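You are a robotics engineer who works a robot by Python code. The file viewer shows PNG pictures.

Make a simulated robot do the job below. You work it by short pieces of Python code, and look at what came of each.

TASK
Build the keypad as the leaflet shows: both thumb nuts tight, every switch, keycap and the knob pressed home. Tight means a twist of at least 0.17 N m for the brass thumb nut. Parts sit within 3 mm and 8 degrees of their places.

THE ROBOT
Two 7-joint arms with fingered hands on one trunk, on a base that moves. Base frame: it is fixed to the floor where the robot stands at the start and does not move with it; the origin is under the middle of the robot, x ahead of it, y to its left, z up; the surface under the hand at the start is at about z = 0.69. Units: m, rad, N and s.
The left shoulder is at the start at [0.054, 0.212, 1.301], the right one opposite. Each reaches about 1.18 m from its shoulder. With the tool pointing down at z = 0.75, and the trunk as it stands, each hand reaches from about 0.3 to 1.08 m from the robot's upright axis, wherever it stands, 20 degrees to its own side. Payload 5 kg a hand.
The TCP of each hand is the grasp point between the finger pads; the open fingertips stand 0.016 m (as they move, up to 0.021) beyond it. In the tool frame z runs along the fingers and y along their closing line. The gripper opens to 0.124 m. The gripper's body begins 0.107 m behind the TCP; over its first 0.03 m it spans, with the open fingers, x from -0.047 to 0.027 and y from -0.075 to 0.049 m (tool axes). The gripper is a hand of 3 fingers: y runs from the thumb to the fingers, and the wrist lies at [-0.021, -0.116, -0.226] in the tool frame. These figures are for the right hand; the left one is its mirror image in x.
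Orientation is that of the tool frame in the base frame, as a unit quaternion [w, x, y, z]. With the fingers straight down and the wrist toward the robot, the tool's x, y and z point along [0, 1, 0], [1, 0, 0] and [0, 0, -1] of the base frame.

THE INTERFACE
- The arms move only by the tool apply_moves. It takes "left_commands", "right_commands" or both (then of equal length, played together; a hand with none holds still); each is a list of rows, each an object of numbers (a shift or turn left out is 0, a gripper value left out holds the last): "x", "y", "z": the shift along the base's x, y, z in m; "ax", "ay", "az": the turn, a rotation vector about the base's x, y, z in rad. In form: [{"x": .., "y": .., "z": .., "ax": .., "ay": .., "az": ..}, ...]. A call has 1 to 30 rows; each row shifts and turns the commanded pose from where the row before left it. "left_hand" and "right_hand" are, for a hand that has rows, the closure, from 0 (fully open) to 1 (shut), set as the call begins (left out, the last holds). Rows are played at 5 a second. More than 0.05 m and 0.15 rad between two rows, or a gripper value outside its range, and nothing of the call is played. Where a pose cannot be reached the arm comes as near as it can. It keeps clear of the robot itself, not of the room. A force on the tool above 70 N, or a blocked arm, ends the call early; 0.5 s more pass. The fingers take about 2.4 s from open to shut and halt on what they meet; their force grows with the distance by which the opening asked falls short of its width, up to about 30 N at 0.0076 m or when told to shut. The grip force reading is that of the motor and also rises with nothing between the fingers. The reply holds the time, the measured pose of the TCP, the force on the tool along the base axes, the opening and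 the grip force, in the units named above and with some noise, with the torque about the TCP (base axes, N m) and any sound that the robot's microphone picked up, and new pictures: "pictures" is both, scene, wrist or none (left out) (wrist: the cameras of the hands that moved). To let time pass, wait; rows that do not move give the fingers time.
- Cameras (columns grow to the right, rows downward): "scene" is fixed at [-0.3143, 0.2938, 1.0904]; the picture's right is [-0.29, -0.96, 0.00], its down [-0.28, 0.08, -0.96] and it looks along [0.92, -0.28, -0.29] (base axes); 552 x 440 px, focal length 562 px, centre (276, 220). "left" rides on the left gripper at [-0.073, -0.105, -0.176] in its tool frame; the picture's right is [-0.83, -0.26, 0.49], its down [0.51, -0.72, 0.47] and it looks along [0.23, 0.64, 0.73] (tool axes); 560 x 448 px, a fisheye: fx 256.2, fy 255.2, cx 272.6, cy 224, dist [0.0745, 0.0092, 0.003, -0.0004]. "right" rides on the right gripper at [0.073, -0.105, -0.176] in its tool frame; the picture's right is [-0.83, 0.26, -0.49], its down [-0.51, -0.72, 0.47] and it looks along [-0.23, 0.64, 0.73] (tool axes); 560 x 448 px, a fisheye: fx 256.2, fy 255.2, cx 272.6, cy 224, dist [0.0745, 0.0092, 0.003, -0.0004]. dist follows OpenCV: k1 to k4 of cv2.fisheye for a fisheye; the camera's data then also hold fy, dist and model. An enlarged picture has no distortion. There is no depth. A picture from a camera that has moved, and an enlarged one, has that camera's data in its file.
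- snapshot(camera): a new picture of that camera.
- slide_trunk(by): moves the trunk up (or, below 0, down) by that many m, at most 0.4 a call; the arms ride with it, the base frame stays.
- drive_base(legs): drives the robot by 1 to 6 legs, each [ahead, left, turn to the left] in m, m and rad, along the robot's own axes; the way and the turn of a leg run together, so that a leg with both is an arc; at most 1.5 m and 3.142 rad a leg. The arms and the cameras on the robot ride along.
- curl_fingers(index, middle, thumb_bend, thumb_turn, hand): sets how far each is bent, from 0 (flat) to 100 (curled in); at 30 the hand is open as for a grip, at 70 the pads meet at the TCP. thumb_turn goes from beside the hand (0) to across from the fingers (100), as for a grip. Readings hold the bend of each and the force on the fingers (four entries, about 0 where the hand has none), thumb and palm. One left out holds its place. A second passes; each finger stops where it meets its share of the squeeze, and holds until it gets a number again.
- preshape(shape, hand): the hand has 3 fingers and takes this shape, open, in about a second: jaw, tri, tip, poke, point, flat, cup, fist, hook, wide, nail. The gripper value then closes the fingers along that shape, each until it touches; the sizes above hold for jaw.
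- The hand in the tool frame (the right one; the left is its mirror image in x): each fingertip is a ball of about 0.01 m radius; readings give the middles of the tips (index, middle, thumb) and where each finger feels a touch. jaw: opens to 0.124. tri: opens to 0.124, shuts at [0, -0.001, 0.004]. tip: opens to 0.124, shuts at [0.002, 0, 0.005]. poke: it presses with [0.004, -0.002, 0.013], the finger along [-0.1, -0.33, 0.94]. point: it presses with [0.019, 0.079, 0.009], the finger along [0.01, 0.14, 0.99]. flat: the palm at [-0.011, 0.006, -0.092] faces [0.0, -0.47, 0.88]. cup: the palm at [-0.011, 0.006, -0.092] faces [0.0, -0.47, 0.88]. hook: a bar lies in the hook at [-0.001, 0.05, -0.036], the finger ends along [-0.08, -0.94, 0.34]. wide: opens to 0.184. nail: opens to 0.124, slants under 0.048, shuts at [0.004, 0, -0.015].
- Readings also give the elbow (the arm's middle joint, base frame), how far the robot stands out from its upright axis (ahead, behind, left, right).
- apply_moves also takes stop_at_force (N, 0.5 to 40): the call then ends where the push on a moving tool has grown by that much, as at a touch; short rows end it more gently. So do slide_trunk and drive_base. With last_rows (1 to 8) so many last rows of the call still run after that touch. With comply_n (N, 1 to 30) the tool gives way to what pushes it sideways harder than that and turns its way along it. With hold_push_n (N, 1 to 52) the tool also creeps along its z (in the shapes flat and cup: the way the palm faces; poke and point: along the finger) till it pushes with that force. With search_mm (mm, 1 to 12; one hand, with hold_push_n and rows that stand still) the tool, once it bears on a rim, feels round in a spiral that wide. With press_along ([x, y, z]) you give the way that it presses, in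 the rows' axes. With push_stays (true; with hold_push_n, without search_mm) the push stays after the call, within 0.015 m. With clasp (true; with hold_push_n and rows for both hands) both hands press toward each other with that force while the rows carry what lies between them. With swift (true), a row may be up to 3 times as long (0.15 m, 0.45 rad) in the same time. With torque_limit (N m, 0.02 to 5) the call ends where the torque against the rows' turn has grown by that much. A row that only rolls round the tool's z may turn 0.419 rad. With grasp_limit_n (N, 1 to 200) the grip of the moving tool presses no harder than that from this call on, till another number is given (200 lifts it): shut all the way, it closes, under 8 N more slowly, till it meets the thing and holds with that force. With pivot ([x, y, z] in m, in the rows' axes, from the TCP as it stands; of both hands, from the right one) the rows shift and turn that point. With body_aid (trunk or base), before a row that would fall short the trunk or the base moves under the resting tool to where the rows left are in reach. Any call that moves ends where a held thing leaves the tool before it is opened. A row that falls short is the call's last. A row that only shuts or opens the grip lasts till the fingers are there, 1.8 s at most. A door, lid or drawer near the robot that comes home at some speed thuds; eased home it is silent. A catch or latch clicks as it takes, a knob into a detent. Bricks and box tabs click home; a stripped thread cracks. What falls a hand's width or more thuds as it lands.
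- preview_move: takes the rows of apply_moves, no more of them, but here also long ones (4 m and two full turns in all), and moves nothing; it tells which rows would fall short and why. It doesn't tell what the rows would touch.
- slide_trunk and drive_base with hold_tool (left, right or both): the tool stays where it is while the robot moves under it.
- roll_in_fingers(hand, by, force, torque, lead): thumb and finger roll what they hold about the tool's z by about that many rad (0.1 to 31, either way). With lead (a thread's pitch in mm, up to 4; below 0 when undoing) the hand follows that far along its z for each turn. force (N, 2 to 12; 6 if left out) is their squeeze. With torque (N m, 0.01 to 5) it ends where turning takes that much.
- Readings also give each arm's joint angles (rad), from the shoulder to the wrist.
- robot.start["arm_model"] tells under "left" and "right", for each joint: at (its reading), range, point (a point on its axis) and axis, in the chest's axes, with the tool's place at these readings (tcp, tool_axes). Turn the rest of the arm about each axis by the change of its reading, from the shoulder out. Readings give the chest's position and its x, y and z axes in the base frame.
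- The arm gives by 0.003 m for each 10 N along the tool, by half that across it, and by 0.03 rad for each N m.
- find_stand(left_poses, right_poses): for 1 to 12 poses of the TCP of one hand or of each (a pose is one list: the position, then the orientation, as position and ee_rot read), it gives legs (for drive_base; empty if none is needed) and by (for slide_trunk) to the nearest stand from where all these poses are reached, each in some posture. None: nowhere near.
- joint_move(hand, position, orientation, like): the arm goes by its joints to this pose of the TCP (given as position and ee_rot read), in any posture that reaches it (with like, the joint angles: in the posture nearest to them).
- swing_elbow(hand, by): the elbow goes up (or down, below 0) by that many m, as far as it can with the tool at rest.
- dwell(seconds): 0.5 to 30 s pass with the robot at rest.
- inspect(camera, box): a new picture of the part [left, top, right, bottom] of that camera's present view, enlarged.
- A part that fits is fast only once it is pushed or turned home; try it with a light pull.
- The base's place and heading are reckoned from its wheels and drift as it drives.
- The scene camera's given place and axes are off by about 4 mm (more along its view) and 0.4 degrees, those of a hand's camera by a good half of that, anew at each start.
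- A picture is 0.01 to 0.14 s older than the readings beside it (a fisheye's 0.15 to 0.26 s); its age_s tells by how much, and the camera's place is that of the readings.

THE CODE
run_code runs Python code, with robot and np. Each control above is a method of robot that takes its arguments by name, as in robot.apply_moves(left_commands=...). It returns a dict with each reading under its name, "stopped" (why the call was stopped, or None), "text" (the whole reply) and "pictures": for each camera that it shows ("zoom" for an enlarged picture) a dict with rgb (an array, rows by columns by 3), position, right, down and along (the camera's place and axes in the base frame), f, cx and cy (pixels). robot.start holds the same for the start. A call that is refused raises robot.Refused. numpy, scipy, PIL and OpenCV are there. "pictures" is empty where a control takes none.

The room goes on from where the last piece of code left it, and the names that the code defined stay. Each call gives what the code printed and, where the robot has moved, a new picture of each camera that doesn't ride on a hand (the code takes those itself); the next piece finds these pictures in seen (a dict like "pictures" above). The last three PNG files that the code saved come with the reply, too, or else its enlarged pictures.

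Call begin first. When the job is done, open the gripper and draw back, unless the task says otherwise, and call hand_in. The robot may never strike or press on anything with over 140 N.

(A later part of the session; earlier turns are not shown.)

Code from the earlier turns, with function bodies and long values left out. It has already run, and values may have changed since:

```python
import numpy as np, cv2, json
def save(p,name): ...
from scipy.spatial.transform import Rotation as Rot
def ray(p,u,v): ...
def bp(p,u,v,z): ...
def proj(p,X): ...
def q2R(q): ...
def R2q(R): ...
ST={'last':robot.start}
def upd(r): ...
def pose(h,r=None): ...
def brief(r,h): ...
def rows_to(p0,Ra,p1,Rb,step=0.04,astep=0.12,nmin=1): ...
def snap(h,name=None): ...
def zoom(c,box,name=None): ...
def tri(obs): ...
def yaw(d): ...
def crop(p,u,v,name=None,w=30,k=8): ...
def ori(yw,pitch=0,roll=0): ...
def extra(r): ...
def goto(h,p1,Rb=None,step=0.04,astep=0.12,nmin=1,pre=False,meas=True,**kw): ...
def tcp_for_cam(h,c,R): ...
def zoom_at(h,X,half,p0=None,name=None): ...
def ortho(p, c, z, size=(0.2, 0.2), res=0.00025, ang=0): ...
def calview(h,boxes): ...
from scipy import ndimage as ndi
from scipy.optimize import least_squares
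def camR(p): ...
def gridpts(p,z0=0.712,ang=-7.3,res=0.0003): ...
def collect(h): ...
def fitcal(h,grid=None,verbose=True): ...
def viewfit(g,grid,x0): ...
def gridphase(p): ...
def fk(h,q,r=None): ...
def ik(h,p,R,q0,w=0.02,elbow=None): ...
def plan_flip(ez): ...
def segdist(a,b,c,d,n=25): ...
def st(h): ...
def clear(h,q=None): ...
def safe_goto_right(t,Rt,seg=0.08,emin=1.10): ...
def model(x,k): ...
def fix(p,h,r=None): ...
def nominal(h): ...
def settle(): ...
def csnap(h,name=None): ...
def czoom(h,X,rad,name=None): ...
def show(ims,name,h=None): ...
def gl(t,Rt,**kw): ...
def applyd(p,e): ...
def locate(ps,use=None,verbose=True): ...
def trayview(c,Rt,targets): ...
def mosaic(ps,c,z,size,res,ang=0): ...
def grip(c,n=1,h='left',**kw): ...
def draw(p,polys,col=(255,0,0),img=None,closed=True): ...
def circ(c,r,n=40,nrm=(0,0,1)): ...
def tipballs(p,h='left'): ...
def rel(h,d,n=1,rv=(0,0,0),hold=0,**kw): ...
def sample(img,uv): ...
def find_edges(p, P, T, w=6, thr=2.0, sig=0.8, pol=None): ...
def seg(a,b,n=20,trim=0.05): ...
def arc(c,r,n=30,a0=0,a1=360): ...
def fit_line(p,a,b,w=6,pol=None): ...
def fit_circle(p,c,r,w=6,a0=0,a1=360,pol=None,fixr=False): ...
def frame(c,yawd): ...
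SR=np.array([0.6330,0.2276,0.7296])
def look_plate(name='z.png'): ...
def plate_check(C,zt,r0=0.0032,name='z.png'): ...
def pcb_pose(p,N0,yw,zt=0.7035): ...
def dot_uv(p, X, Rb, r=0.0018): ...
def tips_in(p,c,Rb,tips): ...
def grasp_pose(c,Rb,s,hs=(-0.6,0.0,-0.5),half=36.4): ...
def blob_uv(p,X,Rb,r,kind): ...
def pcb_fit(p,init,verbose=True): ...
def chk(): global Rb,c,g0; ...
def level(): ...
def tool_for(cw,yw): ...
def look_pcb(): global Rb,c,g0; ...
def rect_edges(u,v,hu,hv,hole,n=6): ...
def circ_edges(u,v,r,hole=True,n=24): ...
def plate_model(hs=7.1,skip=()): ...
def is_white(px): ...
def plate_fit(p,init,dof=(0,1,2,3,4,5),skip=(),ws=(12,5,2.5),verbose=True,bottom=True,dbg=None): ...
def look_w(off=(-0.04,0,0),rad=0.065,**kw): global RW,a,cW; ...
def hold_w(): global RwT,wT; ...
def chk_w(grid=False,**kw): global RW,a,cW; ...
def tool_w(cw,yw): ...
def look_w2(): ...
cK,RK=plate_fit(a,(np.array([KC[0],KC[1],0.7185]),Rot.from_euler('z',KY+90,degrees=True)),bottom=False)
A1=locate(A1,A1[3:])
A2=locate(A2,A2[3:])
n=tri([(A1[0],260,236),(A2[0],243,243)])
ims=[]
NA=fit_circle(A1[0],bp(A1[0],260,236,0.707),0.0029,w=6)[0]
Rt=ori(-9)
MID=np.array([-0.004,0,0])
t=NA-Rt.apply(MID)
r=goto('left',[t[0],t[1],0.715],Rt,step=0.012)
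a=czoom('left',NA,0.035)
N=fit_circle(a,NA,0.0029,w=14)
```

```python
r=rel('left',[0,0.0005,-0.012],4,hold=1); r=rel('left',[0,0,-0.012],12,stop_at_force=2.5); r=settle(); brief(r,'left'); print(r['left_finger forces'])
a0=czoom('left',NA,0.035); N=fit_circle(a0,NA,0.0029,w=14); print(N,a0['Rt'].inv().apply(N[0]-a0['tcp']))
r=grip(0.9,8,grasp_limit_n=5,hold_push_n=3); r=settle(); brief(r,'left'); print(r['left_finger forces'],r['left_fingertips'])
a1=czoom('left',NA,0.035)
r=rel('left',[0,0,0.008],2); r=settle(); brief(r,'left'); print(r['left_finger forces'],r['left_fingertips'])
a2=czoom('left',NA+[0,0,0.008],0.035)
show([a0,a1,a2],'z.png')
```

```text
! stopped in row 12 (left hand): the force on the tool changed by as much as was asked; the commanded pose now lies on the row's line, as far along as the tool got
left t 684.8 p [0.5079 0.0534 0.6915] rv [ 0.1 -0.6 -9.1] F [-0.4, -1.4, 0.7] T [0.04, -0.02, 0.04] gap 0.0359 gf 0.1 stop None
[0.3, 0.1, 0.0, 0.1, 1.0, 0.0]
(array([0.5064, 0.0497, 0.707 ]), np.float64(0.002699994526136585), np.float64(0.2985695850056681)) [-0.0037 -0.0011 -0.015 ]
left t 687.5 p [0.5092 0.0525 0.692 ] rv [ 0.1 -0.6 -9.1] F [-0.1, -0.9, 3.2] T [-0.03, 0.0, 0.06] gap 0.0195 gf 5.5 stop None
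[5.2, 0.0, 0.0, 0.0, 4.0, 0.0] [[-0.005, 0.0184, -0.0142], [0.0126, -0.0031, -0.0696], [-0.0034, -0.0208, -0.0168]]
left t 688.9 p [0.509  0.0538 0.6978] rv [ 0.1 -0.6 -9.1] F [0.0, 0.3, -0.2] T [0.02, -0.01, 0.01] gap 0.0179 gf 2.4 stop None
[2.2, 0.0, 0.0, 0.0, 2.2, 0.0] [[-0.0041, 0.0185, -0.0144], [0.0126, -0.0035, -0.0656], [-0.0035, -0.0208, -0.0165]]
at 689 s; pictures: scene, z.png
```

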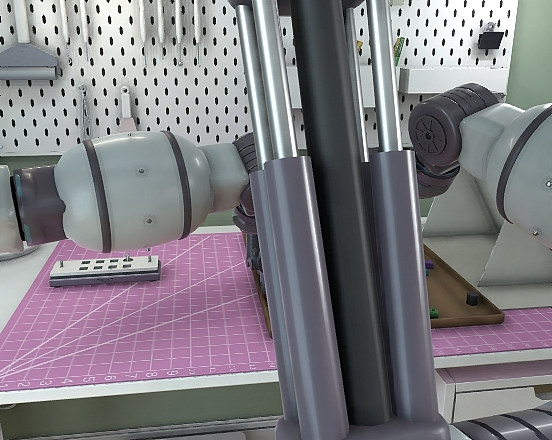

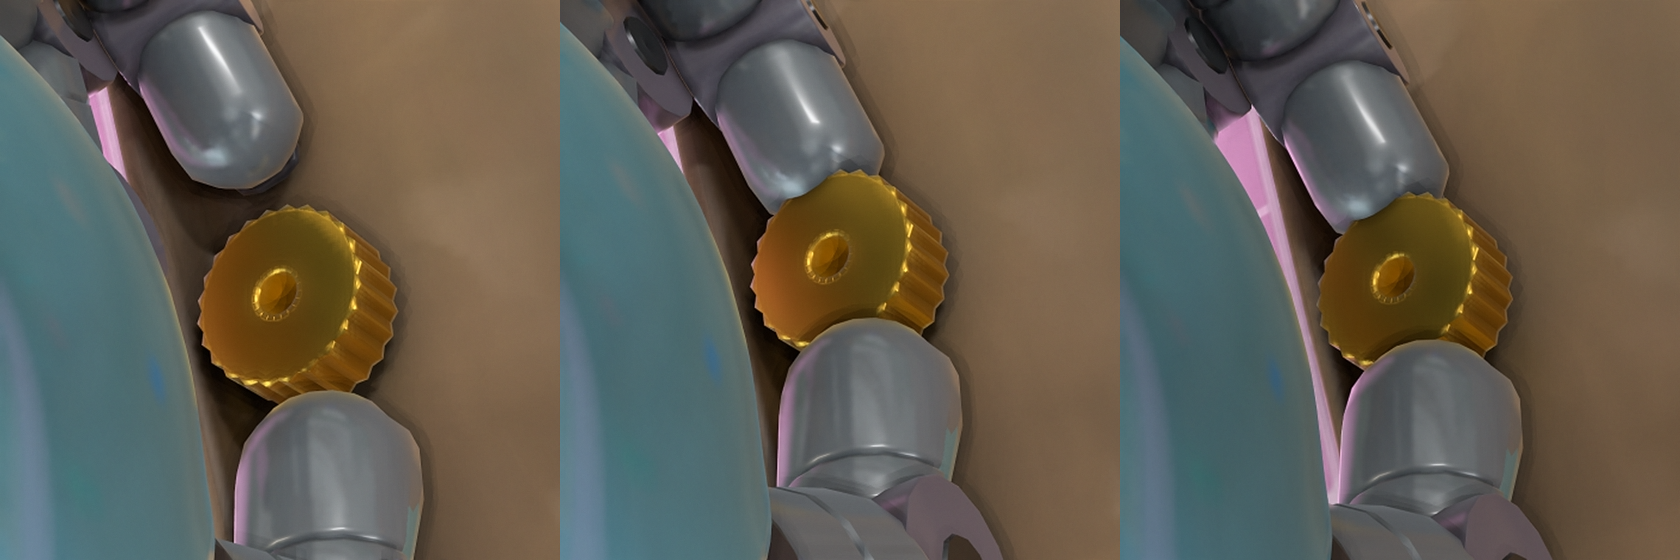

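```python
def is_brass(px): return (px[...,0]-px[...,2]>0.42*px[...,0])&(px[...,0]>45)&(px[...,1]-px[...,2]>0.3*px[...,0])
def nut_fit(p,c0,n0=(0,0,1),ws=(10,5,3),dbg=None,tilt=True,fixz=False):
    Ri=Rot.align_vectors([n0],[[0,0,1]])[0]; x=np.zeros(5); img=ndi.gaussian_filter(p['rgb'].astype(np.float32),(0.8,0.8,0))
    Ph,Th=arc([0,0,0],0.00285,40); Po,To=arc([0,0,0],0.01165,96)
    RR=lambda y:Rot.from_rotvec([y[3],y[4],0])*Ri
    for w in ws:
        c=c0+x[:3]; Rb=RR(x); N=Rb.apply(Po)/0.01165; V=c+Rb.apply(Po)-p['position']; V/=np.linalg.norm(V,axis=1)[:,None]; s=(V*N).sum(1)
        Pm=Po.copy(); Pm[:,2]=np.where(s<0,-0.0096,-0.0004)
        uv,n,ok=find_edges(p,c+Rb.apply(Pm),Rb.apply(To),w,thr=2); cc=proj(p,c+Rb.apply([0,0,-0.005]))[0]; n=n*np.sign(((uv-cc)*n).sum(1))[:,None]
        ok&=is_brass(sample(img,uv-4*n))&~is_brass(sample(img,uv+4*n))&(np.abs(s)>0.05)
        for tb in p.get('balls',[]):
            bu=proj(p,tb)[0]; br=p['f']*0.0108/((tb-p['position'])@p['along'])*1.08
            ok&=np.linalg.norm(uv-bu,axis=1)>br+2
        uh,nh,okh=find_edges(p,c+Rb.apply(Ph),Rb.apply(Th),min(w,6),thr=2)
        P=np.vstack([Pm[ok],Ph[okh]]); U=np.vstack([uv[ok],uh[okh]]); Nn=np.vstack([n[ok],nh[okh]]); wt=np.r_[np.ones(ok.sum()),np.ones(okh.sum())*0.7]
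        f=lambda y:((proj(p,c0+y[:3]+RR(y).apply(P))-U)*Nn).sum(1)*wt
        x=least_squares(lambda y:np.r_[f(y),y/[.005,.005,1e-5 if fixz else .002,.03 if tilt else 1e-4,.03 if tilt else 1e-4]],x,x_scale=[.001]*3+[.01]*2,loss='soft_l1',f_scale=1.5).x
    c=c0+x[:3]; Rb=RR(x); nn=Rb.apply([0,0,1])
    if dbg is not None:
        im=draw(p,[c+Rb.apply(Ph),c+Rb.apply(Po),c+Rb.apply(Po+[0,0,-0.01])],(0,255,0))
        for q in U: cv2.circle(im,(int(q[0]),int(q[1])),1,(255,0,0),-1)
        dbg.append(im)
    print('nut n',ok.sum(),okh.sum(),'med',np.median(np.abs(f(x))).round(2),'top',c,'tool',(p['Rt'].inv().apply(c-p['tcp'])*1000).round(1),'tilt',np.degrees(nn[:2]).round(1))
    return c,nn
def withballs(p,r=None):
    r=r or ST['last']; T=np.array(r[p['hand']+'_fingertips'])[[0,2]]; p['balls']=p['tcp']+p['Rt'].apply(T); return p
D=[]
c,nn=nut_fit(a0,np.array([0.5064,0.0497,0.707]),dbg=D)
withballs(a2); c,nn=nut_fit(a2,bp(a2,273,279,a2['tcp'][2]+0.0145),dbg=D)
r=rel('left',[0,0,0.008],2); r=upd(robot.dwell(seconds=3)); brief(r,'left'); print(r['left_finger forces'],r['left_fingertips'])
a3=withballs(czoom('left',pose('left')[0]+[0,-0.004,0.012],0.03)); c,nn=nut_fit(a3,c+a3['tcp']-a2['tcp'],nn,dbg=D)
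show(D,'z.png')
```

```text
nut n 80 38 med 1.05 top [0.5022 0.0485 0.7124] tool [ -5.6  -5.  -20.4] tilt [-1.   0.3]
nut n 44 37 med 0.8 top [0.5063 0.0489 0.7179] tool [ -5.5  -2.1 -20.3] tilt [-0.2  0.2]
left t 692.7 p [0.5093 0.0531 0.7061] rv [ 0.1 -0.6 -9.1] F [-0.1, -0.5, -0.5] T [-0.03, 0.02, 0.02] gap 0.0179 gf 2.8 stop None
[2.2, 0.0, 0.0, 0.0, 2.2, 0.0] [[-0.0041, 0.0185, -0.0144], [0.0126, -0.0035, -0.0656], [-0.0035, -0.0208, -0.0165]]
nut n 35 36 med 0.78 top [0.5067 0.0483 0.7265] tool [ -5.5  -1.9 -20.1] tilt [ 1.3 -1.4]
at 693 s; pictures: scene, z.png
```

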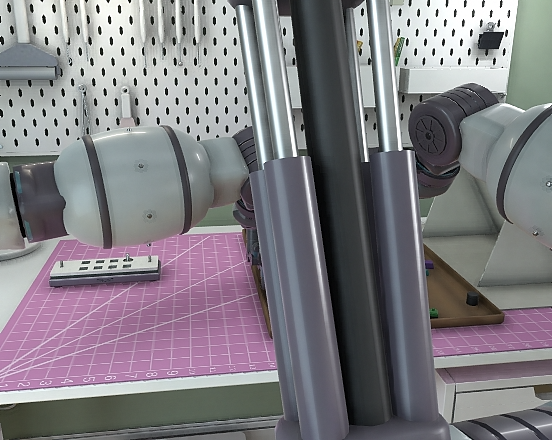

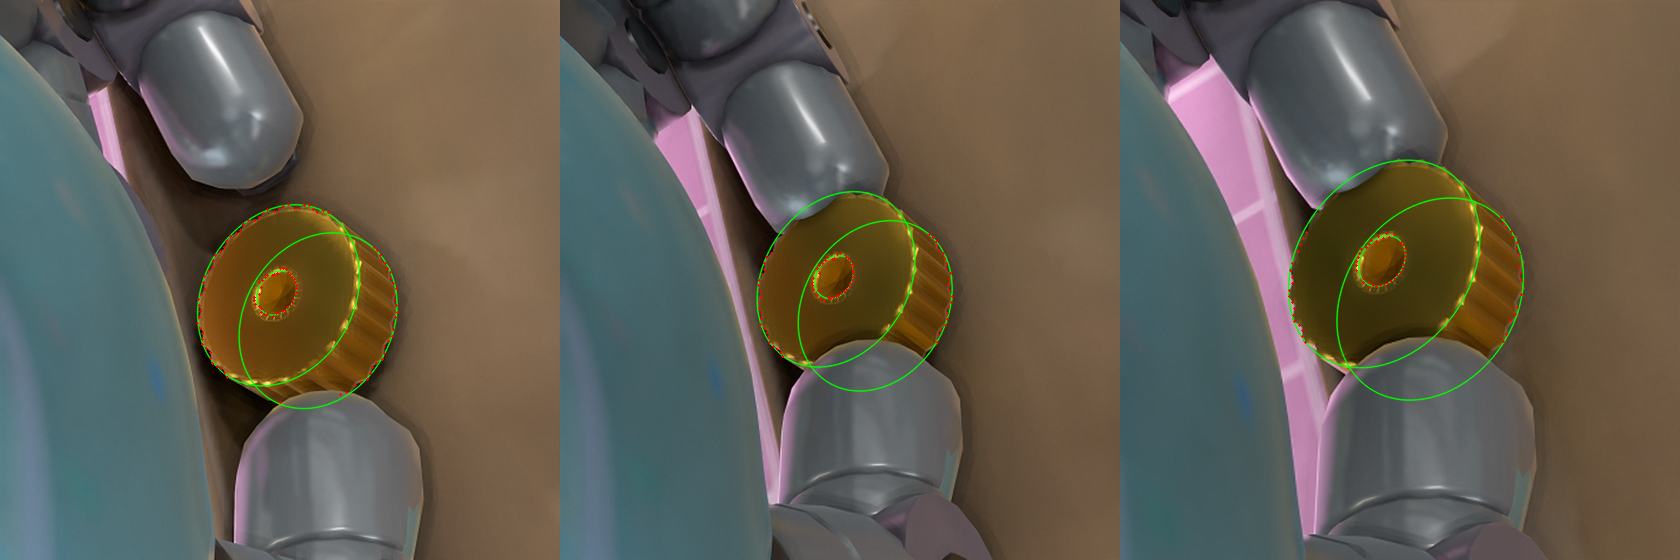

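```python
import inspect
def nut_fit(p,c0,n0=(0,0,1),ws=(10,5,3),dbg=None,tilt=True,fixz=False,RO=0.01205):
    Ri=Rot.align_vectors([n0],[[0,0,1]])[0]; x=np.zeros(5); img=ndi.gaussian_filter(p['rgb'].astype(np.float32),(0.8,0.8,0))
    Ph,Th=arc([0,0,0],0.00295,40); Po,To=arc([0,0,0],RO,144)
    RR=lambda y:Rot.from_rotvec([y[3],y[4],0])*Ri
    for w in ws:
        c=c0+x[:3]; Rb=RR(x); N=Rb.apply(Po)/RO; V=c+Rb.apply(Po)-p['position']; V/=np.linalg.norm(V,axis=1)[:,None]; s=(V*N).sum(1)
        Pm=Po.copy(); Pm[:,2]=np.where(s<0,-0.0099,-0.0004)
        uv,n,ok=find_edges(p,c+Rb.apply(Pm),Rb.apply(To),w,thr=2); cc=proj(p,c+Rb.apply([0,0,-0.005]))[0]; n=n*np.sign(((uv-cc)*n).sum(1))[:,None]
        ok&=is_brass(sample(img,uv-4*n))&~is_brass(sample(img,uv+4*n))&(np.abs(s)>0.05)
        for tb in p.get('balls',[]):
            C=proj(p,circ(tb,0.0118,nrm=tb-p['position'])).astype(np.float32)
            ok&=np.array([cv2.pointPolygonTest(C,(float(q[0]),float(q[1])),False)<0 for q in uv])
        uh,nh,okh=find_edges(p,c+Rb.apply(Ph),Rb.apply(Th),min(w,6),thr=2)
        P=np.vstack([Pm[ok],Ph[okh]]); U=np.vstack([uv[ok],uh[okh]]); Nn=np.vstack([n[ok],nh[okh]]); wt=np.r_[np.ones(ok.sum()),np.ones(okh.sum())*0.7]
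        f=lambda y:((proj(p,c0+y[:3]+RR(y).apply(P))-U)*Nn).sum(1)*wt
        x=least_squares(lambda y:np.r_[f(y),y/[.005,.005,1e-5 if fixz else .0005,.02 if tilt else 1e-4,.02 if tilt else 1e-4]],x,x_scale=[.001]*3+[.01]*2,loss='soft_l1',f_scale=1.5).x
    c=c0+x[:3]; Rb=RR(x); nn=Rb.apply([0,0,1])
    if dbg is not None:
        im=draw(p,[c+Rb.apply(Ph),c+Rb.apply(Po),c+Rb.apply(Po+[0,0,-0.01])],(0,255,0))
        for q in U: cv2.circle(im,(int(q[0]),int(q[1])),1,(255,0,0),-1)
        dbg.append(im)
    print('nut n',ok.sum(),okh.sum(),'med',np.median(np.abs(f(x))).round(2),'top',c,'tool',(p['Rt'].inv().apply(c-p['tcp'])*1000).round(1),'tilt',np.degrees(nn[:2]).round(1))
    return c,nn
c,nn=nut_fit(a0,np.array([0.5064,0.0497,0.707]))
c,nn=nut_fit(a3,bp(a3,261,261,a3['tcp'][2]+0.015))
nT=a3['Rt'].inv().apply(c-a3['tcp'])
Rk=ori(-8); t=SR+[0,0,0.014]-Rk.apply(nT); print(t)
goto('left',[0.52,0.06,0.75],ori(-9),step=0.01); goto('left',[t[0],t[1],0.755],Rk,step=0.012); r=goto('left',t,Rk,step=0.008)
def look_nut(stud,woff=(-0.05,-0.02)):
    global a,cn,nn,nT,cK,RK
    r=settle(); pos,Rt=pose('left')
    w=czoom('left',[stud[0]+woff[0],stud[1]+woff[1],0.70],0.085); a=czoom('left',pos+Rt.apply(nT)-[0,0,0.006],0.032); w,a=locate([w,a],[w]); withballs(a); D=[]
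    cn,nn=nut_fit(a,a['tcp']+a['Rt'].apply(nT),dbg=D); B=cn-nn*0.01
    print('bottom-stud mm',((B-stud)*1000).round(2),r['left_finger forces'],r['left_wrist_force'],r['left_finger_gap'])
    u,v=(150,258) if stud[1]<0.3 else (62,263)
    s=zoom('scene',[u-25,v-22,u+25,v+18]); show([w,draw(a,[circ(stud,0.0015)],img=D[0]),s],'z.png'); return stud-B
e=look_nut(SR)
```

```text
nut n 118 38 med 1.09 top [0.5059 0.0501 0.7072] tool [ -3.4  -1.6 -15.1] tilt [-0.9 -0. ]
nut n 57 35 med 0.82 top [0.5109 0.0501 0.7208] tool [ -3.1   1.8 -14.4] tilt [ 1.2 -1.4]
[0.6316 0.231  0.7292]
locate 443 [-0.38 -0.52 -0.42  0.21  0.3   1.28] 0.11
nut n 31 38 med 0.76 top [0.6326 0.2276 0.7445] tool [ -3.1   1.7 -14.6] tilt [-0.1 -0.4]
bottom-stud mm [-0.41  0.04  4.91] [2.2, 0.0, 0.0, 0.0, 2.1, 0.0] [-0.7, -0.1, -0.7] 0.0178
at 700 s; pictures: scene, z.png
```

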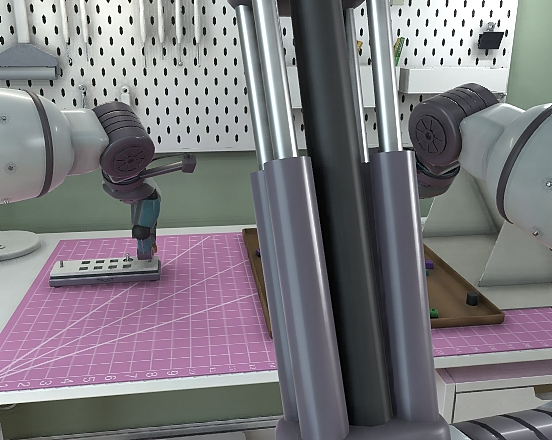

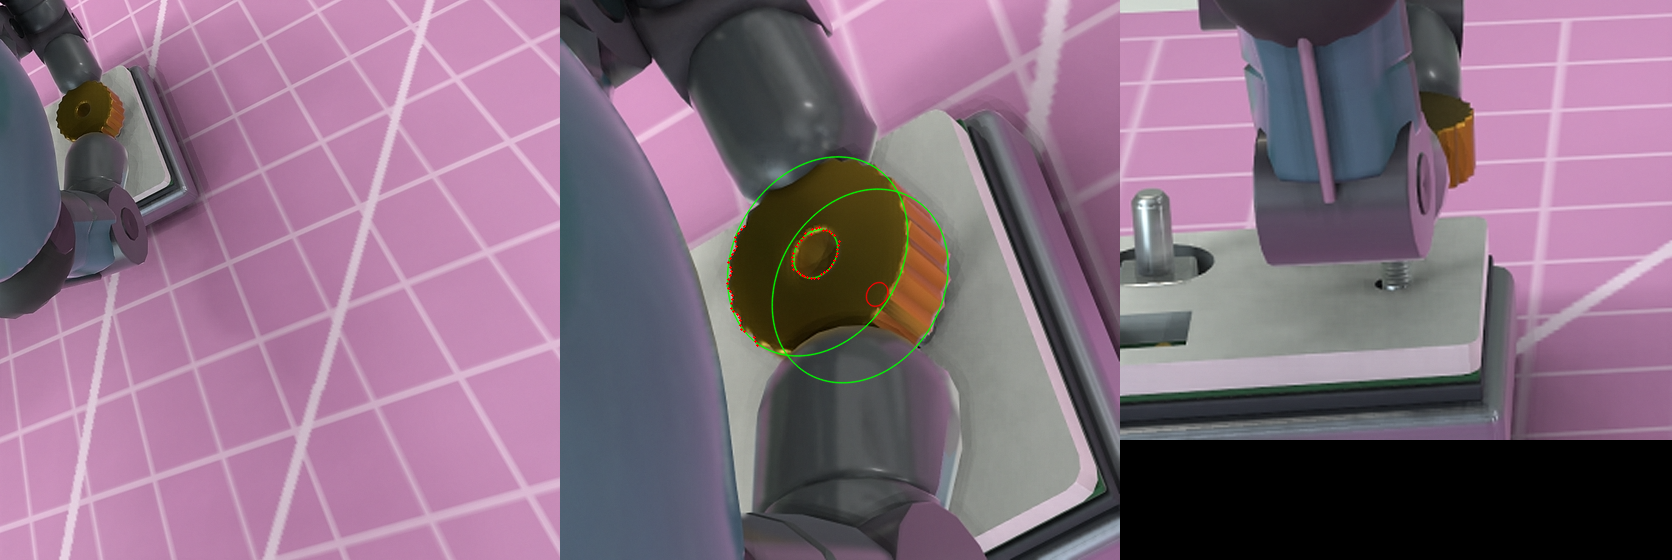

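```python
r=rel('left',[0.0003,0,-0.004],4,hold=1); e=look_nut(SR)
r=rel('left',[e[0]*0.5,e[1]*0.5,-0.0035],7,stop_at_force=2); brief(r,'left'); e=look_nut(SR)
```

```text
locate 442 [ 0.83 -0.37  0.63  0.27 -0.02  1.28] 0.12
nut n 25 37 med 0.63 top [0.6333 0.2286 0.7407] tool [ -3.2   1.7 -14.7] tilt [-0.5 -0.4]
bottom-stud mm [0.35 1.04 1.12] [2.2, 0.0, 0.0, 0.1, 2.2, 0.0] [0.1, 0.8, -0.1] 0.0178
  ! stopped in row 4 (left hand): the force on the tool changed by as much as was asked; the commanded pose now lies on the row's line, as far along as the tool got
left t 702.8 p [0.632  0.2324 0.7247] rv [ 0.2 -0.5 -8.3] F [-0.3, -0.6, 1.5] T [0.02, -0.02, 0.03] gap 0.0182 gf 3.0 stop stopped in row 4 (left hand): the force on the tool changed by as much as was asked; the commanded pose now lies on the row's line, as far along as the tool got
locate 451 [ 0.   -1.01  0.49  0.12  0.13  1.32] 0.12
nut n 33 35 med 0.81 top [0.6333 0.2284 0.7397] tool [ -3.    1.7 -15. ] tilt [-0.7 -0.3]
bottom-stud mm [0.45 0.84 0.11] [2.5, 0.1, 0.0, 0.0, 2.7, 0.0] [-0.1, 0.0, 1.1] 0.0182
at 703 s; pictures: scene, z.png
```

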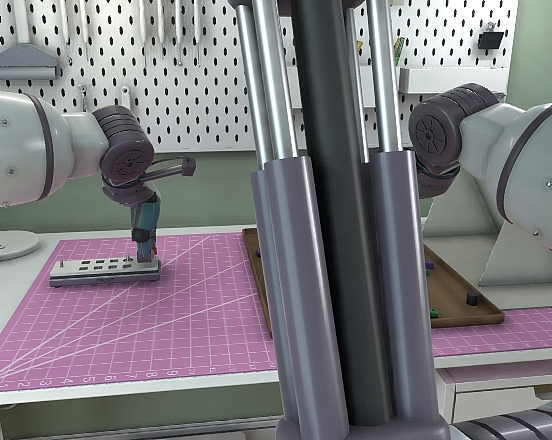

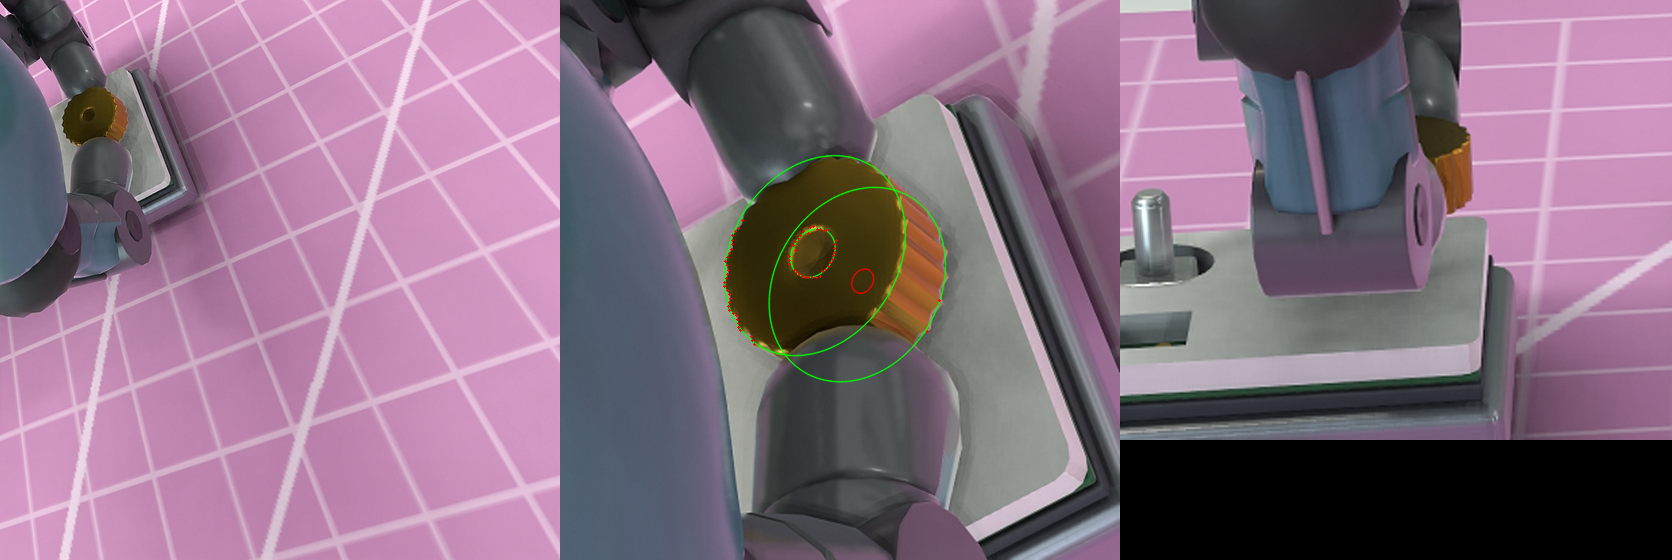

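```python
r=rel('left',[-0.0006,-0.001,0.0005],2,hold=1); e=look_nut(SR)
r=rel('left',[0,0,-0.003],6,stop_at_force=2); brief(r,'left'); e=look_nut(SR)
```

```text
locate 442 [-0.33 -0.44 -0.16  0.19  0.28  1.4 ] 0.11
nut n 32 38 med 1.13 top [0.632  0.2278 0.7393] tool [ -3.    2.  -14.4] tilt [-1.3 -2.8]
bottom-stud mm [-0.78  0.69 -0.29] [2.6, 0.0, 0.0, 0.0, 2.4, 0.0] [0.7, 0.8, -0.3] 0.0181
  ! stopped in row 6 (left hand): the force on the tool changed by as much as was asked; the commanded pose now lies on the row's line, as far along as the tool got
left t 706.5 p [0.6297 0.2318 0.7252] rv [ 0.2 -0.5 -8.3] F [-0.3, 0.2, 0.2] T [0.01, 0.0, -0.01] gap 0.0182 gf 2.9 stop stopped in row 6 (left hand): the force on the tool changed by as much as was asked; the commanded pose now lies on the row's line, as far along as the tool got
locate 444 [-0.07 -0.98 -0.93  0.09  0.32  1.29] 0.11
nut n 29 37 med 0.76 top [0.6324 0.227  0.7393] tool [ -3.4   2.4 -15.8] tilt [-0.4 -5.8]
bottom-stud mm [-0.56  0.38 -0.29] [2.3, 0.0, 0.0, 0.0, 2.4, 0.1] [-0.4, 0.0, -0.3] 0.0182
at 707 s; pictures: scene, z.png
```

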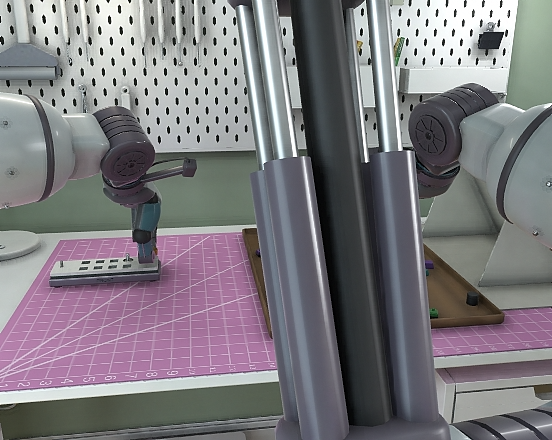

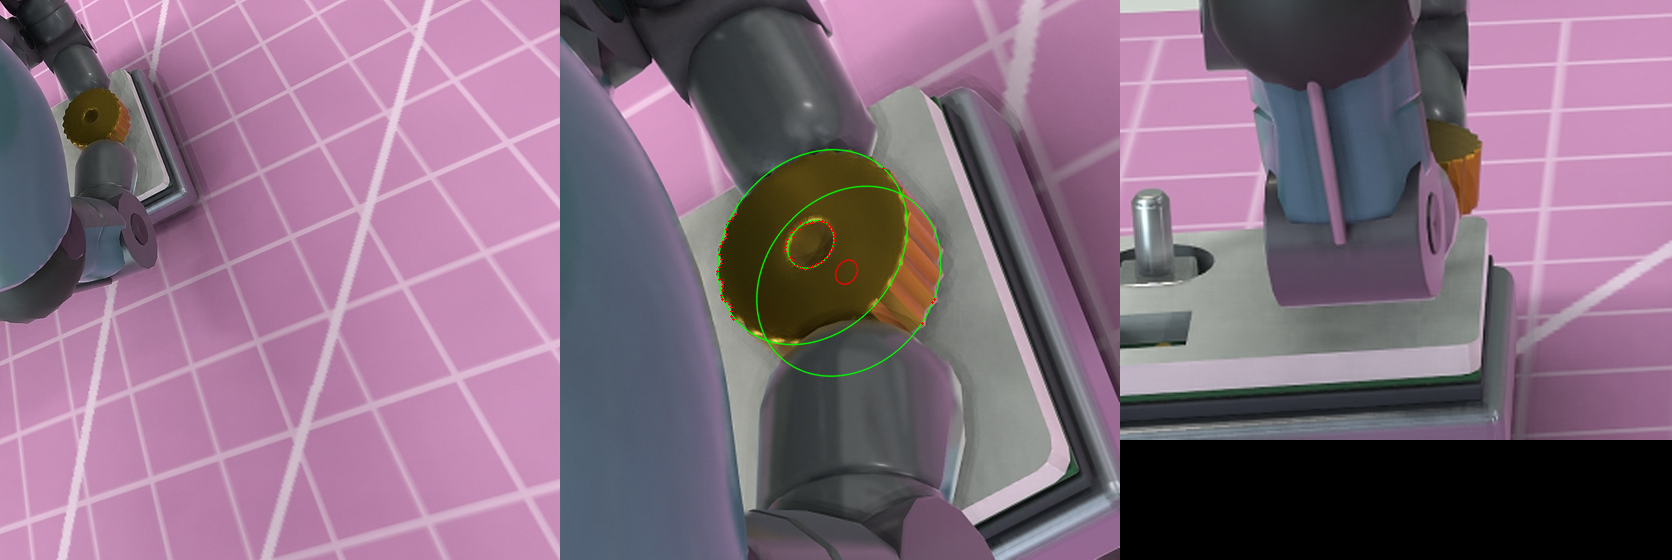

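```python
nT=a['Rt'].inv().apply(cn-a['tcp'])
r=rel('left',[0.0005,0.0011,0.0],2,hold=1); e=look_nut(SR); nT=a['Rt'].inv().apply(cn-a['tcp'])
```

```text
locate 444 [ 0.8  -0.74 -0.36  0.13  0.09  1.26] 0.12
nut n 33 38 med 1.04 top [0.6324 0.2277 0.7397] tool [ -3.6   2.1 -16.2] tilt [-0.9 -5.2]
bottom-stud mm [-0.44  1.03  0.17] [2.3, 0.1, 0.0, 0.0, 2.3, 0.0] [-1.1, -0.2, -0.6] 0.0182
at 708 s; pictures: scene, z.png
```

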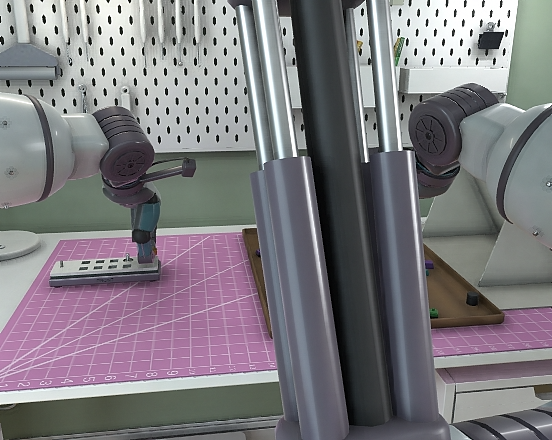

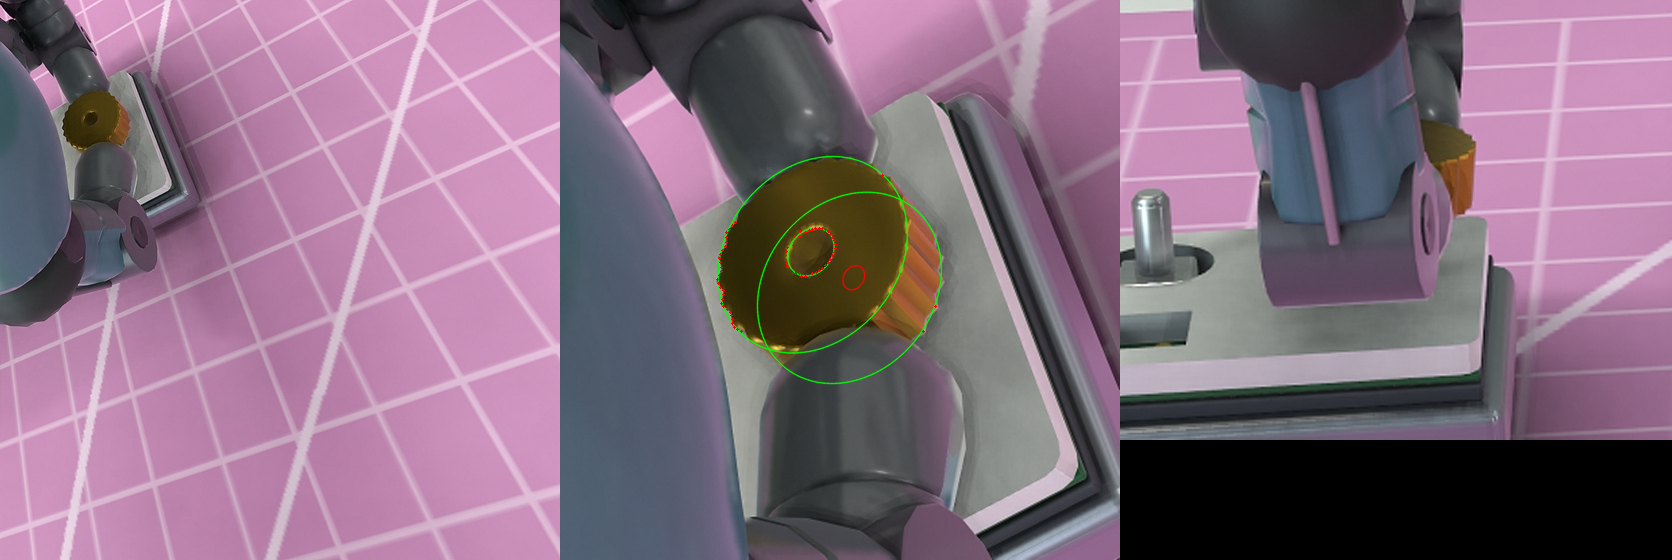

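```python
nnT=a['Rt'].inv().apply(nn)
def tool_for_nut(B,yw):
    Rt=ori(yw); Rt=Rot.align_vectors([[0,0,1]],[Rt.apply(nnT)])[0]*Rt
    return np.array(B)+[0,0,0.01]-Rt.apply(nT),Rt
rel('left',[0,0,0.004],4)
t,Rt=tool_for_nut(SR+[0,0,0.004],-85); r=goto('left',t,Rt,step=0.004,astep=0.06); st('left')
def look_nut(stud,woff=(-0.04,0.03)):
    global a,cn,nn,nT,nnT,sN
    r=settle(); pos,Rt=pose('left'); cam=nominal('left')['position']
    X=pos+Rt.apply([-0.065,-0.02,0]); X[2]=0.693
    w=czoom('left',X,0.075); a=czoom('left',pos+Rt.apply(nT)-[0,0,0.006],0.032); w,a=locate([w,a],[w]); withballs(a); D=[]
    cn,nn=nut_fit(a,a['tcp']+a['Rt'].apply(nT),a['Rt'].apply(nnT),dbg=D); B=cn-nn*0.01
    print('bottom-stud mm',((B-stud)*1000).round(2),r['left_finger forces'],r['left_wrist_force'],r['left_finger_gap'])
    u,v=(150,256) if stud[1]<0.3 else (62,261)
    sN=zoom('scene',[u-20,v-18,u+20,v+14]); show([w,draw(a,[circ(stud,0.0015)],img=D[0]),sN],'z.png'); return stud-B
e=look_nut(SR)
```

```text
left t 714.6 p [0.6364 0.2315 0.7283] rv [ -4.4   4.1 -84.4] F [-0.1, -0.1, -0.8] T [0.02, -0.03, 0.01] gap 0.0181 gf 3.1 stop None
   elbow [0.4026, 0.667, 1.1028] [1.422, 0.66, -1.576, 1.548, 1.702, -0.78, -0.787] {'stand': [0.71, 0.63], 'lampR': [0.85, 0.85], 'lampL': [0.35, 0.37]}
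locate 328 [-0.33 -1.21  0.81 -0.69 -0.16 -1.74] 0.09
nut n 51 31 med 0.97 top [0.6341 0.2274 0.7437] tool [ -3.3   2.  -15.3] tilt [-0.3  1.6]
bottom-stud mm [ 1.18 -0.45  4.12] [2.3, 0.0, 0.0, 0.1, 2.3, 0.0] [-1.1, 0.5, -0.5] 0.0181
at 715 s; pictures: scene, z.png
```

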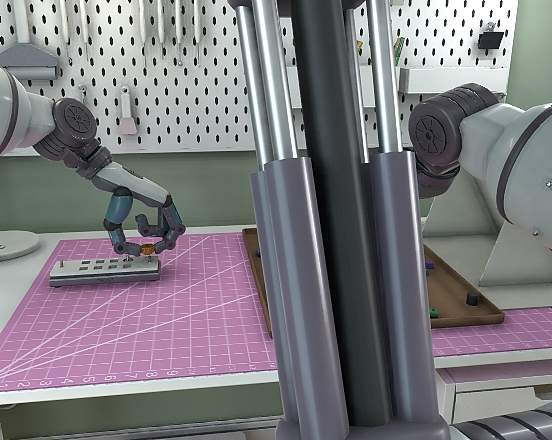

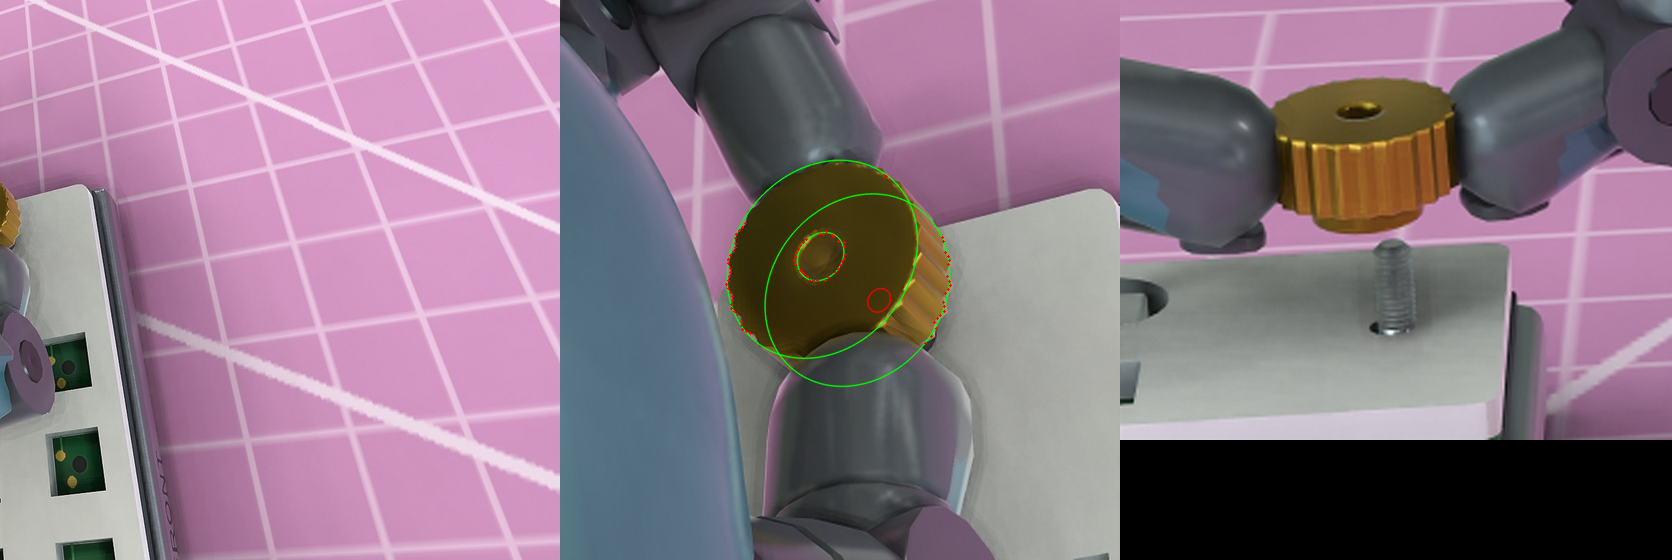

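```python
src_nut_RO=0.01174
def nut_fit(p,c0,n0=(0,0,1),ws=(10,5,3),dbg=None,tilt=True,fixz=False,RO=0.01174,verbose=True):
    Ri=Rot.align_vectors([n0],[[0,0,1]])[0]; x=np.zeros(5); img=ndi.gaussian_filter(p['rgb'].astype(np.float32),(0.8,0.8,0))
    Ph,Th=arc([0,0,0],0.00287,40); Po,To=arc([0,0,0],RO,144)
    RR=lambda y:Rot.from_rotvec([y[3],y[4],0])*Ri
    for w in ws:
        c=c0+x[:3]; Rb=RR(x); N=Rb.apply(Po)/RO; V=c+Rb.apply(Po)-p['position']; V/=np.linalg.norm(V,axis=1)[:,None]; s=(V*N).sum(1)
        Pm=Po.copy(); Pm[:,2]=np.where(s<0,-0.00965,-0.0004)
        uv,n,ok=find_edges(p,c+Rb.apply(Pm),Rb.apply(To),w,thr=2); cc=proj(p,c+Rb.apply([0,0,-0.005]))[0]; n=n*np.sign(((uv-cc)*n).sum(1))[:,None]
        ok&=is_brass(sample(img,uv-4*n))&~is_brass(sample(img,uv+4*n))&(np.abs(s)>0.05)
        for tb in p.get('balls',[]):
            C=proj(p,circ(tb,0.0118,nrm=tb-p['position'])).astype(np.float32)
            ok&=np.array([cv2.pointPolygonTest(C,(float(q[0]),float(q[1])),False)<0 for q in uv])
        uh,nh,okh=find_edges(p,c+Rb.apply(Ph),Rb.apply(Th),min(w,6),thr=2)
        P=np.vstack([Pm[ok],Ph[okh]]); U=np.vstack([uv[ok],uh[okh]]); Nn=np.vstack([n[ok],nh[okh]]); wt=np.r_[np.ones(ok.sum()),np.ones(okh.sum())*0.7]
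        f=lambda y:((proj(p,c0+y[:3]+RR(y).apply(P))-U)*Nn).sum(1)*wt
        x=least_squares(lambda y:np.r_[f(y),y/[.005,.005,1e-5 if fixz else .0005,.02 if tilt else 1e-4,.02 if tilt else 1e-4]],x,x_scale=[.001]*3+[.01]*2,loss='soft_l1',f_scale=1.5).x
    c=c0+x[:3]; Rb=RR(x); nn=Rb.apply([0,0,1])
    if dbg is not None:
        im=draw(p,[c+Rb.apply(Ph),c+Rb.apply(Po),c+Rb.apply(Po+[0,0,-0.01])],(0,255,0))
        for q in U: cv2.circle(im,(int(q[0]),int(q[1])),1,(255,0,0),-1)
        dbg.append(im)
    if verbose: print('nut n',ok.sum(),okh.sum(),'med',np.median(np.abs(f(x))).round(2),'top',c,'tool',(p['Rt'].inv().apply(c-p['tcp'])*1000).round(1),'tilt',np.degrees(nn[:2]).round(1))
    return c,nn
NH=0.014
cn=a['position']+(cn-a['position'])*11.74/12.05; cn,nn=nut_fit(a,cn,nn); print((cn-nn*NH-SR)*1000)
# scene camera: register by the stud tip, then triangulate the nut's top hole
def scene_reg(s,X,uv):
    q=dict(s); d=np.array(uv)-proj(s,X)[0]; q['cx']=s['cx']+d[0]; q['cy']=s['cy']+d[1]; print('scene shift px',d); return q
sq=scene_reg(sN,SR,(272,243)); X,res=tri([(sq,239,110),(a,*proj(a,cn)[0])]); print(X,res,a['Rt'].inv().apply(X-a['tcp']))
```

```text
nut n 50 32 med 1.03 top [0.6326 0.23   0.7477] tool [ -5.   -0.7 -19.1] tilt [-0.8  2.3]
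[-0.1999  1.7918  4.1027]
scene shift px [ -66.12  -116.596]
[0.6323 0.2305 0.7484] [1.1, 1.3] [-0.0053 -0.0013 -0.0197]
at 715 s; pictures: none, as the robot has not moved
```

```python
nT=np.array([-0.0052,-0.0011,-0.0195]); nnT=a['Rt'].inv().apply([0,0,1])
def look_nut(stud):
    global a,cn,nn,sN
    r=settle(); pos,Rt=pose('left')
    X=pos+Rt.apply([-0.065,-0.02,0]); X[2]=0.693
    w=czoom('left',X,0.075); a=czoom('left',pos+Rt.apply(nT)-[0,0,0.006],0.032); w,a=locate([w,a],[w]); withballs(a); D=[]
    cn,nn=nut_fit(a,a['tcp']+a['Rt'].apply(nT),a['Rt'].apply(nnT),dbg=D); B=cn-[0,0,NH]
    print('bottom-stud mm (upright)',((B-stud)*1000).round(2),r['left_finger forces'],r['left_wrist_force'],r['left_finger_gap'])
    u,v=(150,256) if stud[1]<0.3 else (62,261)
    sN=zoom('scene',[u-20,v-18,u+20,v+14]); show([draw(a,[circ(stud,0.0015)],img=D[0]),sN],'z.png'); return stud-B
rel('left',[0.0006,-0.003,-0.003],3,hold=1); e=look_nut(SR)
```

```text
locate 341 [-0.11 -0.13  0.19 -0.44 -0.21 -1.82] 0.11
nut n 50 32 med 0.85 top [0.6335 0.2269 0.7442] tool [ -5.2  -0.8 -19.3] tilt [-2.2  0.2]
bottom-stud mm (upright) [ 0.54 -0.72  0.6 ] [2.3, 0.1, 0.0, 0.1, 2.3, 0.0] [-0.4, -0.2, -0.2] 0.0181
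at 717 s; pictures: scene, z.png
```

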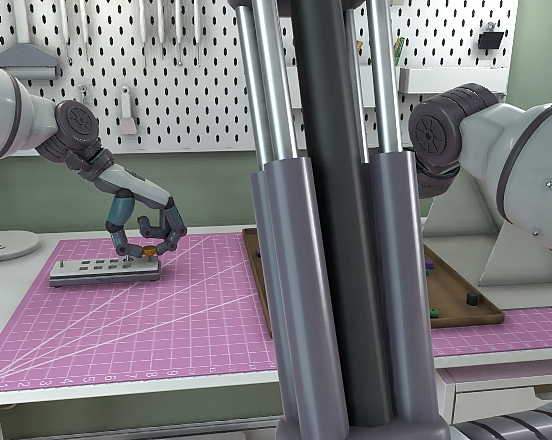

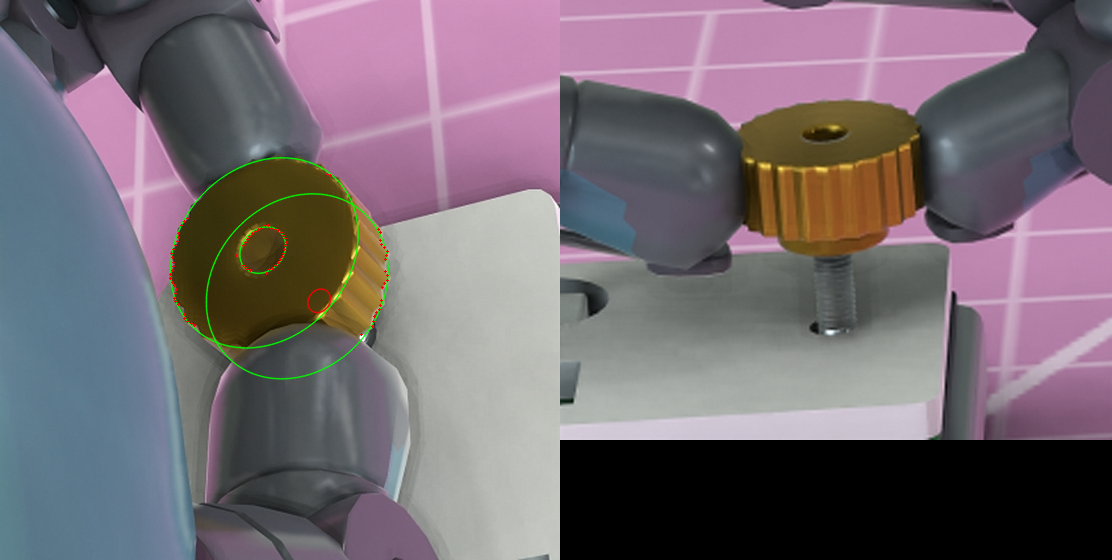

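```python
r=rel('left',[-0.0002,0.0001,-0.005],10,stop_at_force=2); brief(r,'left'); e=look_nut(SR)
```

```text
left t 718.7 p [0.6359 0.2274 0.7208] rv [ -4.4   4.1 -84.4] F [1.0, 0.4, -0.5] T [0.01, -0.03, -0.03] gap 0.0181 gf 2.6 stop None
locate 342 [-0.2  -0.86  0.35 -0.57 -0.17 -1.66] 0.11
nut n 56 38 med 0.79 top [0.6328 0.2272 0.7405] tool [ -5.3  -0.9 -19.4] tilt [-2.4 -0. ]
bottom-stud mm (upright) [-0.25 -0.38 -3.15] [2.4, 0.1, 0.1, 0.0, 2.3, 0.0] [0.1, -0.2, 0.2] 0.0181
at 719 s; pictures: scene, z.png
```

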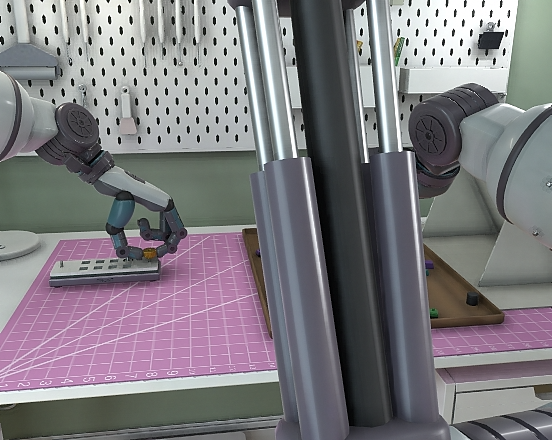

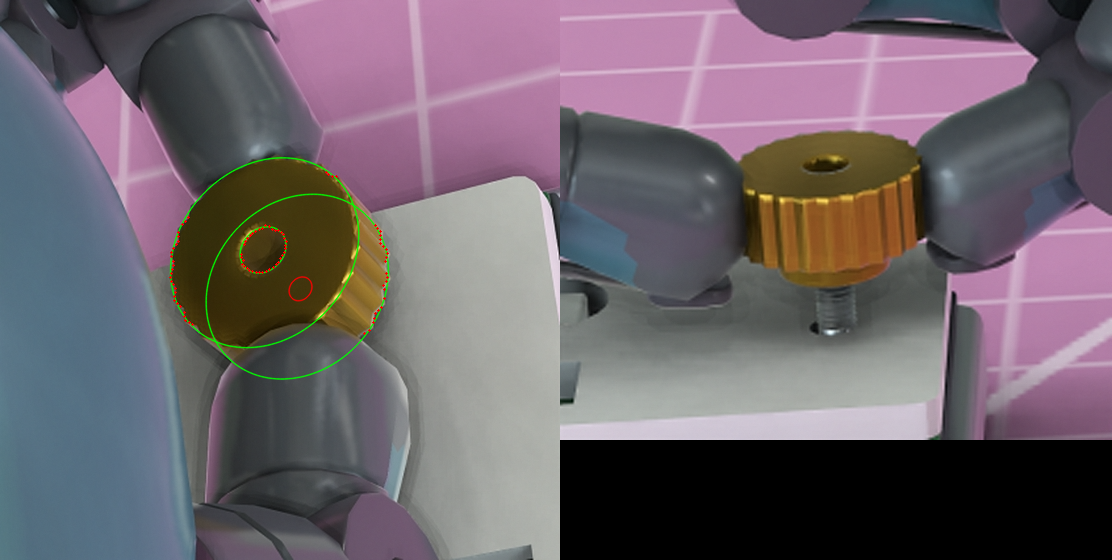

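```python
import inspect as _i
d=look_nut(SR); print(d); print(ST['last']['text'])
s=snap('scene'); l=snap('left'); show([s,l],'a.png')
```

```text
locate 343 [-0.18 -0.85  0.36 -0.56 -0.17 -1.65] 0.11
nut n 56 39 med 0.83 top [0.6328 0.2272 0.7405] tool [ -5.3  -0.9 -19.4] tilt [-2.4 -0.1]
bottom-stud mm (upright) [-0.23 -0.37 -3.12] [2.3, 0.0, 0.0, 0.1, 2.3, 0.1] [-0.1, 0.9, 0.3] 0.0181
[0.0002 0.0004 0.0031]
time_s: 719.7
left_position: [0.6359, 0.2274, 0.7208]
left_ee_rot: [0.002, 0.998, 0.048, -0.048]
left_wrist_force: [-0.1, 0.9, 0.3]
left_mean force: [0.02, -0.04, -0.4]
left_ft_torque: [0.03, 0.01, 0.0]
left_finger_gap: 0.0181
left_grasp_force: 2.9
left_shape: nail
left_bend: [73.0, 97.0, 50.0, 100.0]
left_finger forces: [2.3, 0.0, 0.0, 0.1, 2.3, 0.1]
left_fingertips: [[-0.0047, 0.0184, -0.0153], [0.0126, -0.0035, -0.0656], [-0.0026, -0.0213, -0.0158]]
left_touch: [[-0.0052, 0.0096, -0.0154], -, [-0.0044, -0.0125, -0.0164]]
left_joint angles: [1.412, 0.649, -1.574, 1.532, 1.698, -0.777, -0.794]
left_elbow: [0.4036, 0.6656, 1.0979]
right_position: [0.3815, -0.0992, 0.7694]
right_ee_rot: [0.001, 0.738, 0.675, -0.001]
right_wrist_force: [-0.4, 0.3, -0.2]
right_mean force: [-0.04, -0.07, -0.27]
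right_ft_torque: [0.01, -0.01, -0.01]
right_finger_gap: 0.119
right_grasp_force: 0.0
right_shape: point
right_bend: [29.0, 100.0, 100.0, 86.0]
right_finger forces: [0.0, 0.0, 0.0, 0.1, 0.1, 0.1]
right_fingertips: [[0.0175, 0.0768, 0.0004], [-0.013, -0.0085, -0.0705], [0.023, 0.0371, -0.0322]]
right_joint angles: [-0.225, 0.447, 0.07, 2.449, 0.168, -1.211, 0.408]
right_elbow: [-0.1584, -0.2284, 0.9231]
trunk travel left (down, up): [-0.49, 0.074]
robot x, y, heading: [0.0021, 0.1938, -0.003]
stands out: [0.737, 0.26, 0.553, 0.505]
chest position: [0.036, 0.1946, 1.3079]
chest axes: [[0.933, -0.0004, -0.3599], [0.0005, 1.0, 0.0], [0.3599, -0.0002, 0.933]]
stops so far: 1
at 720 s; pictures: scene, z.png, a.png
```

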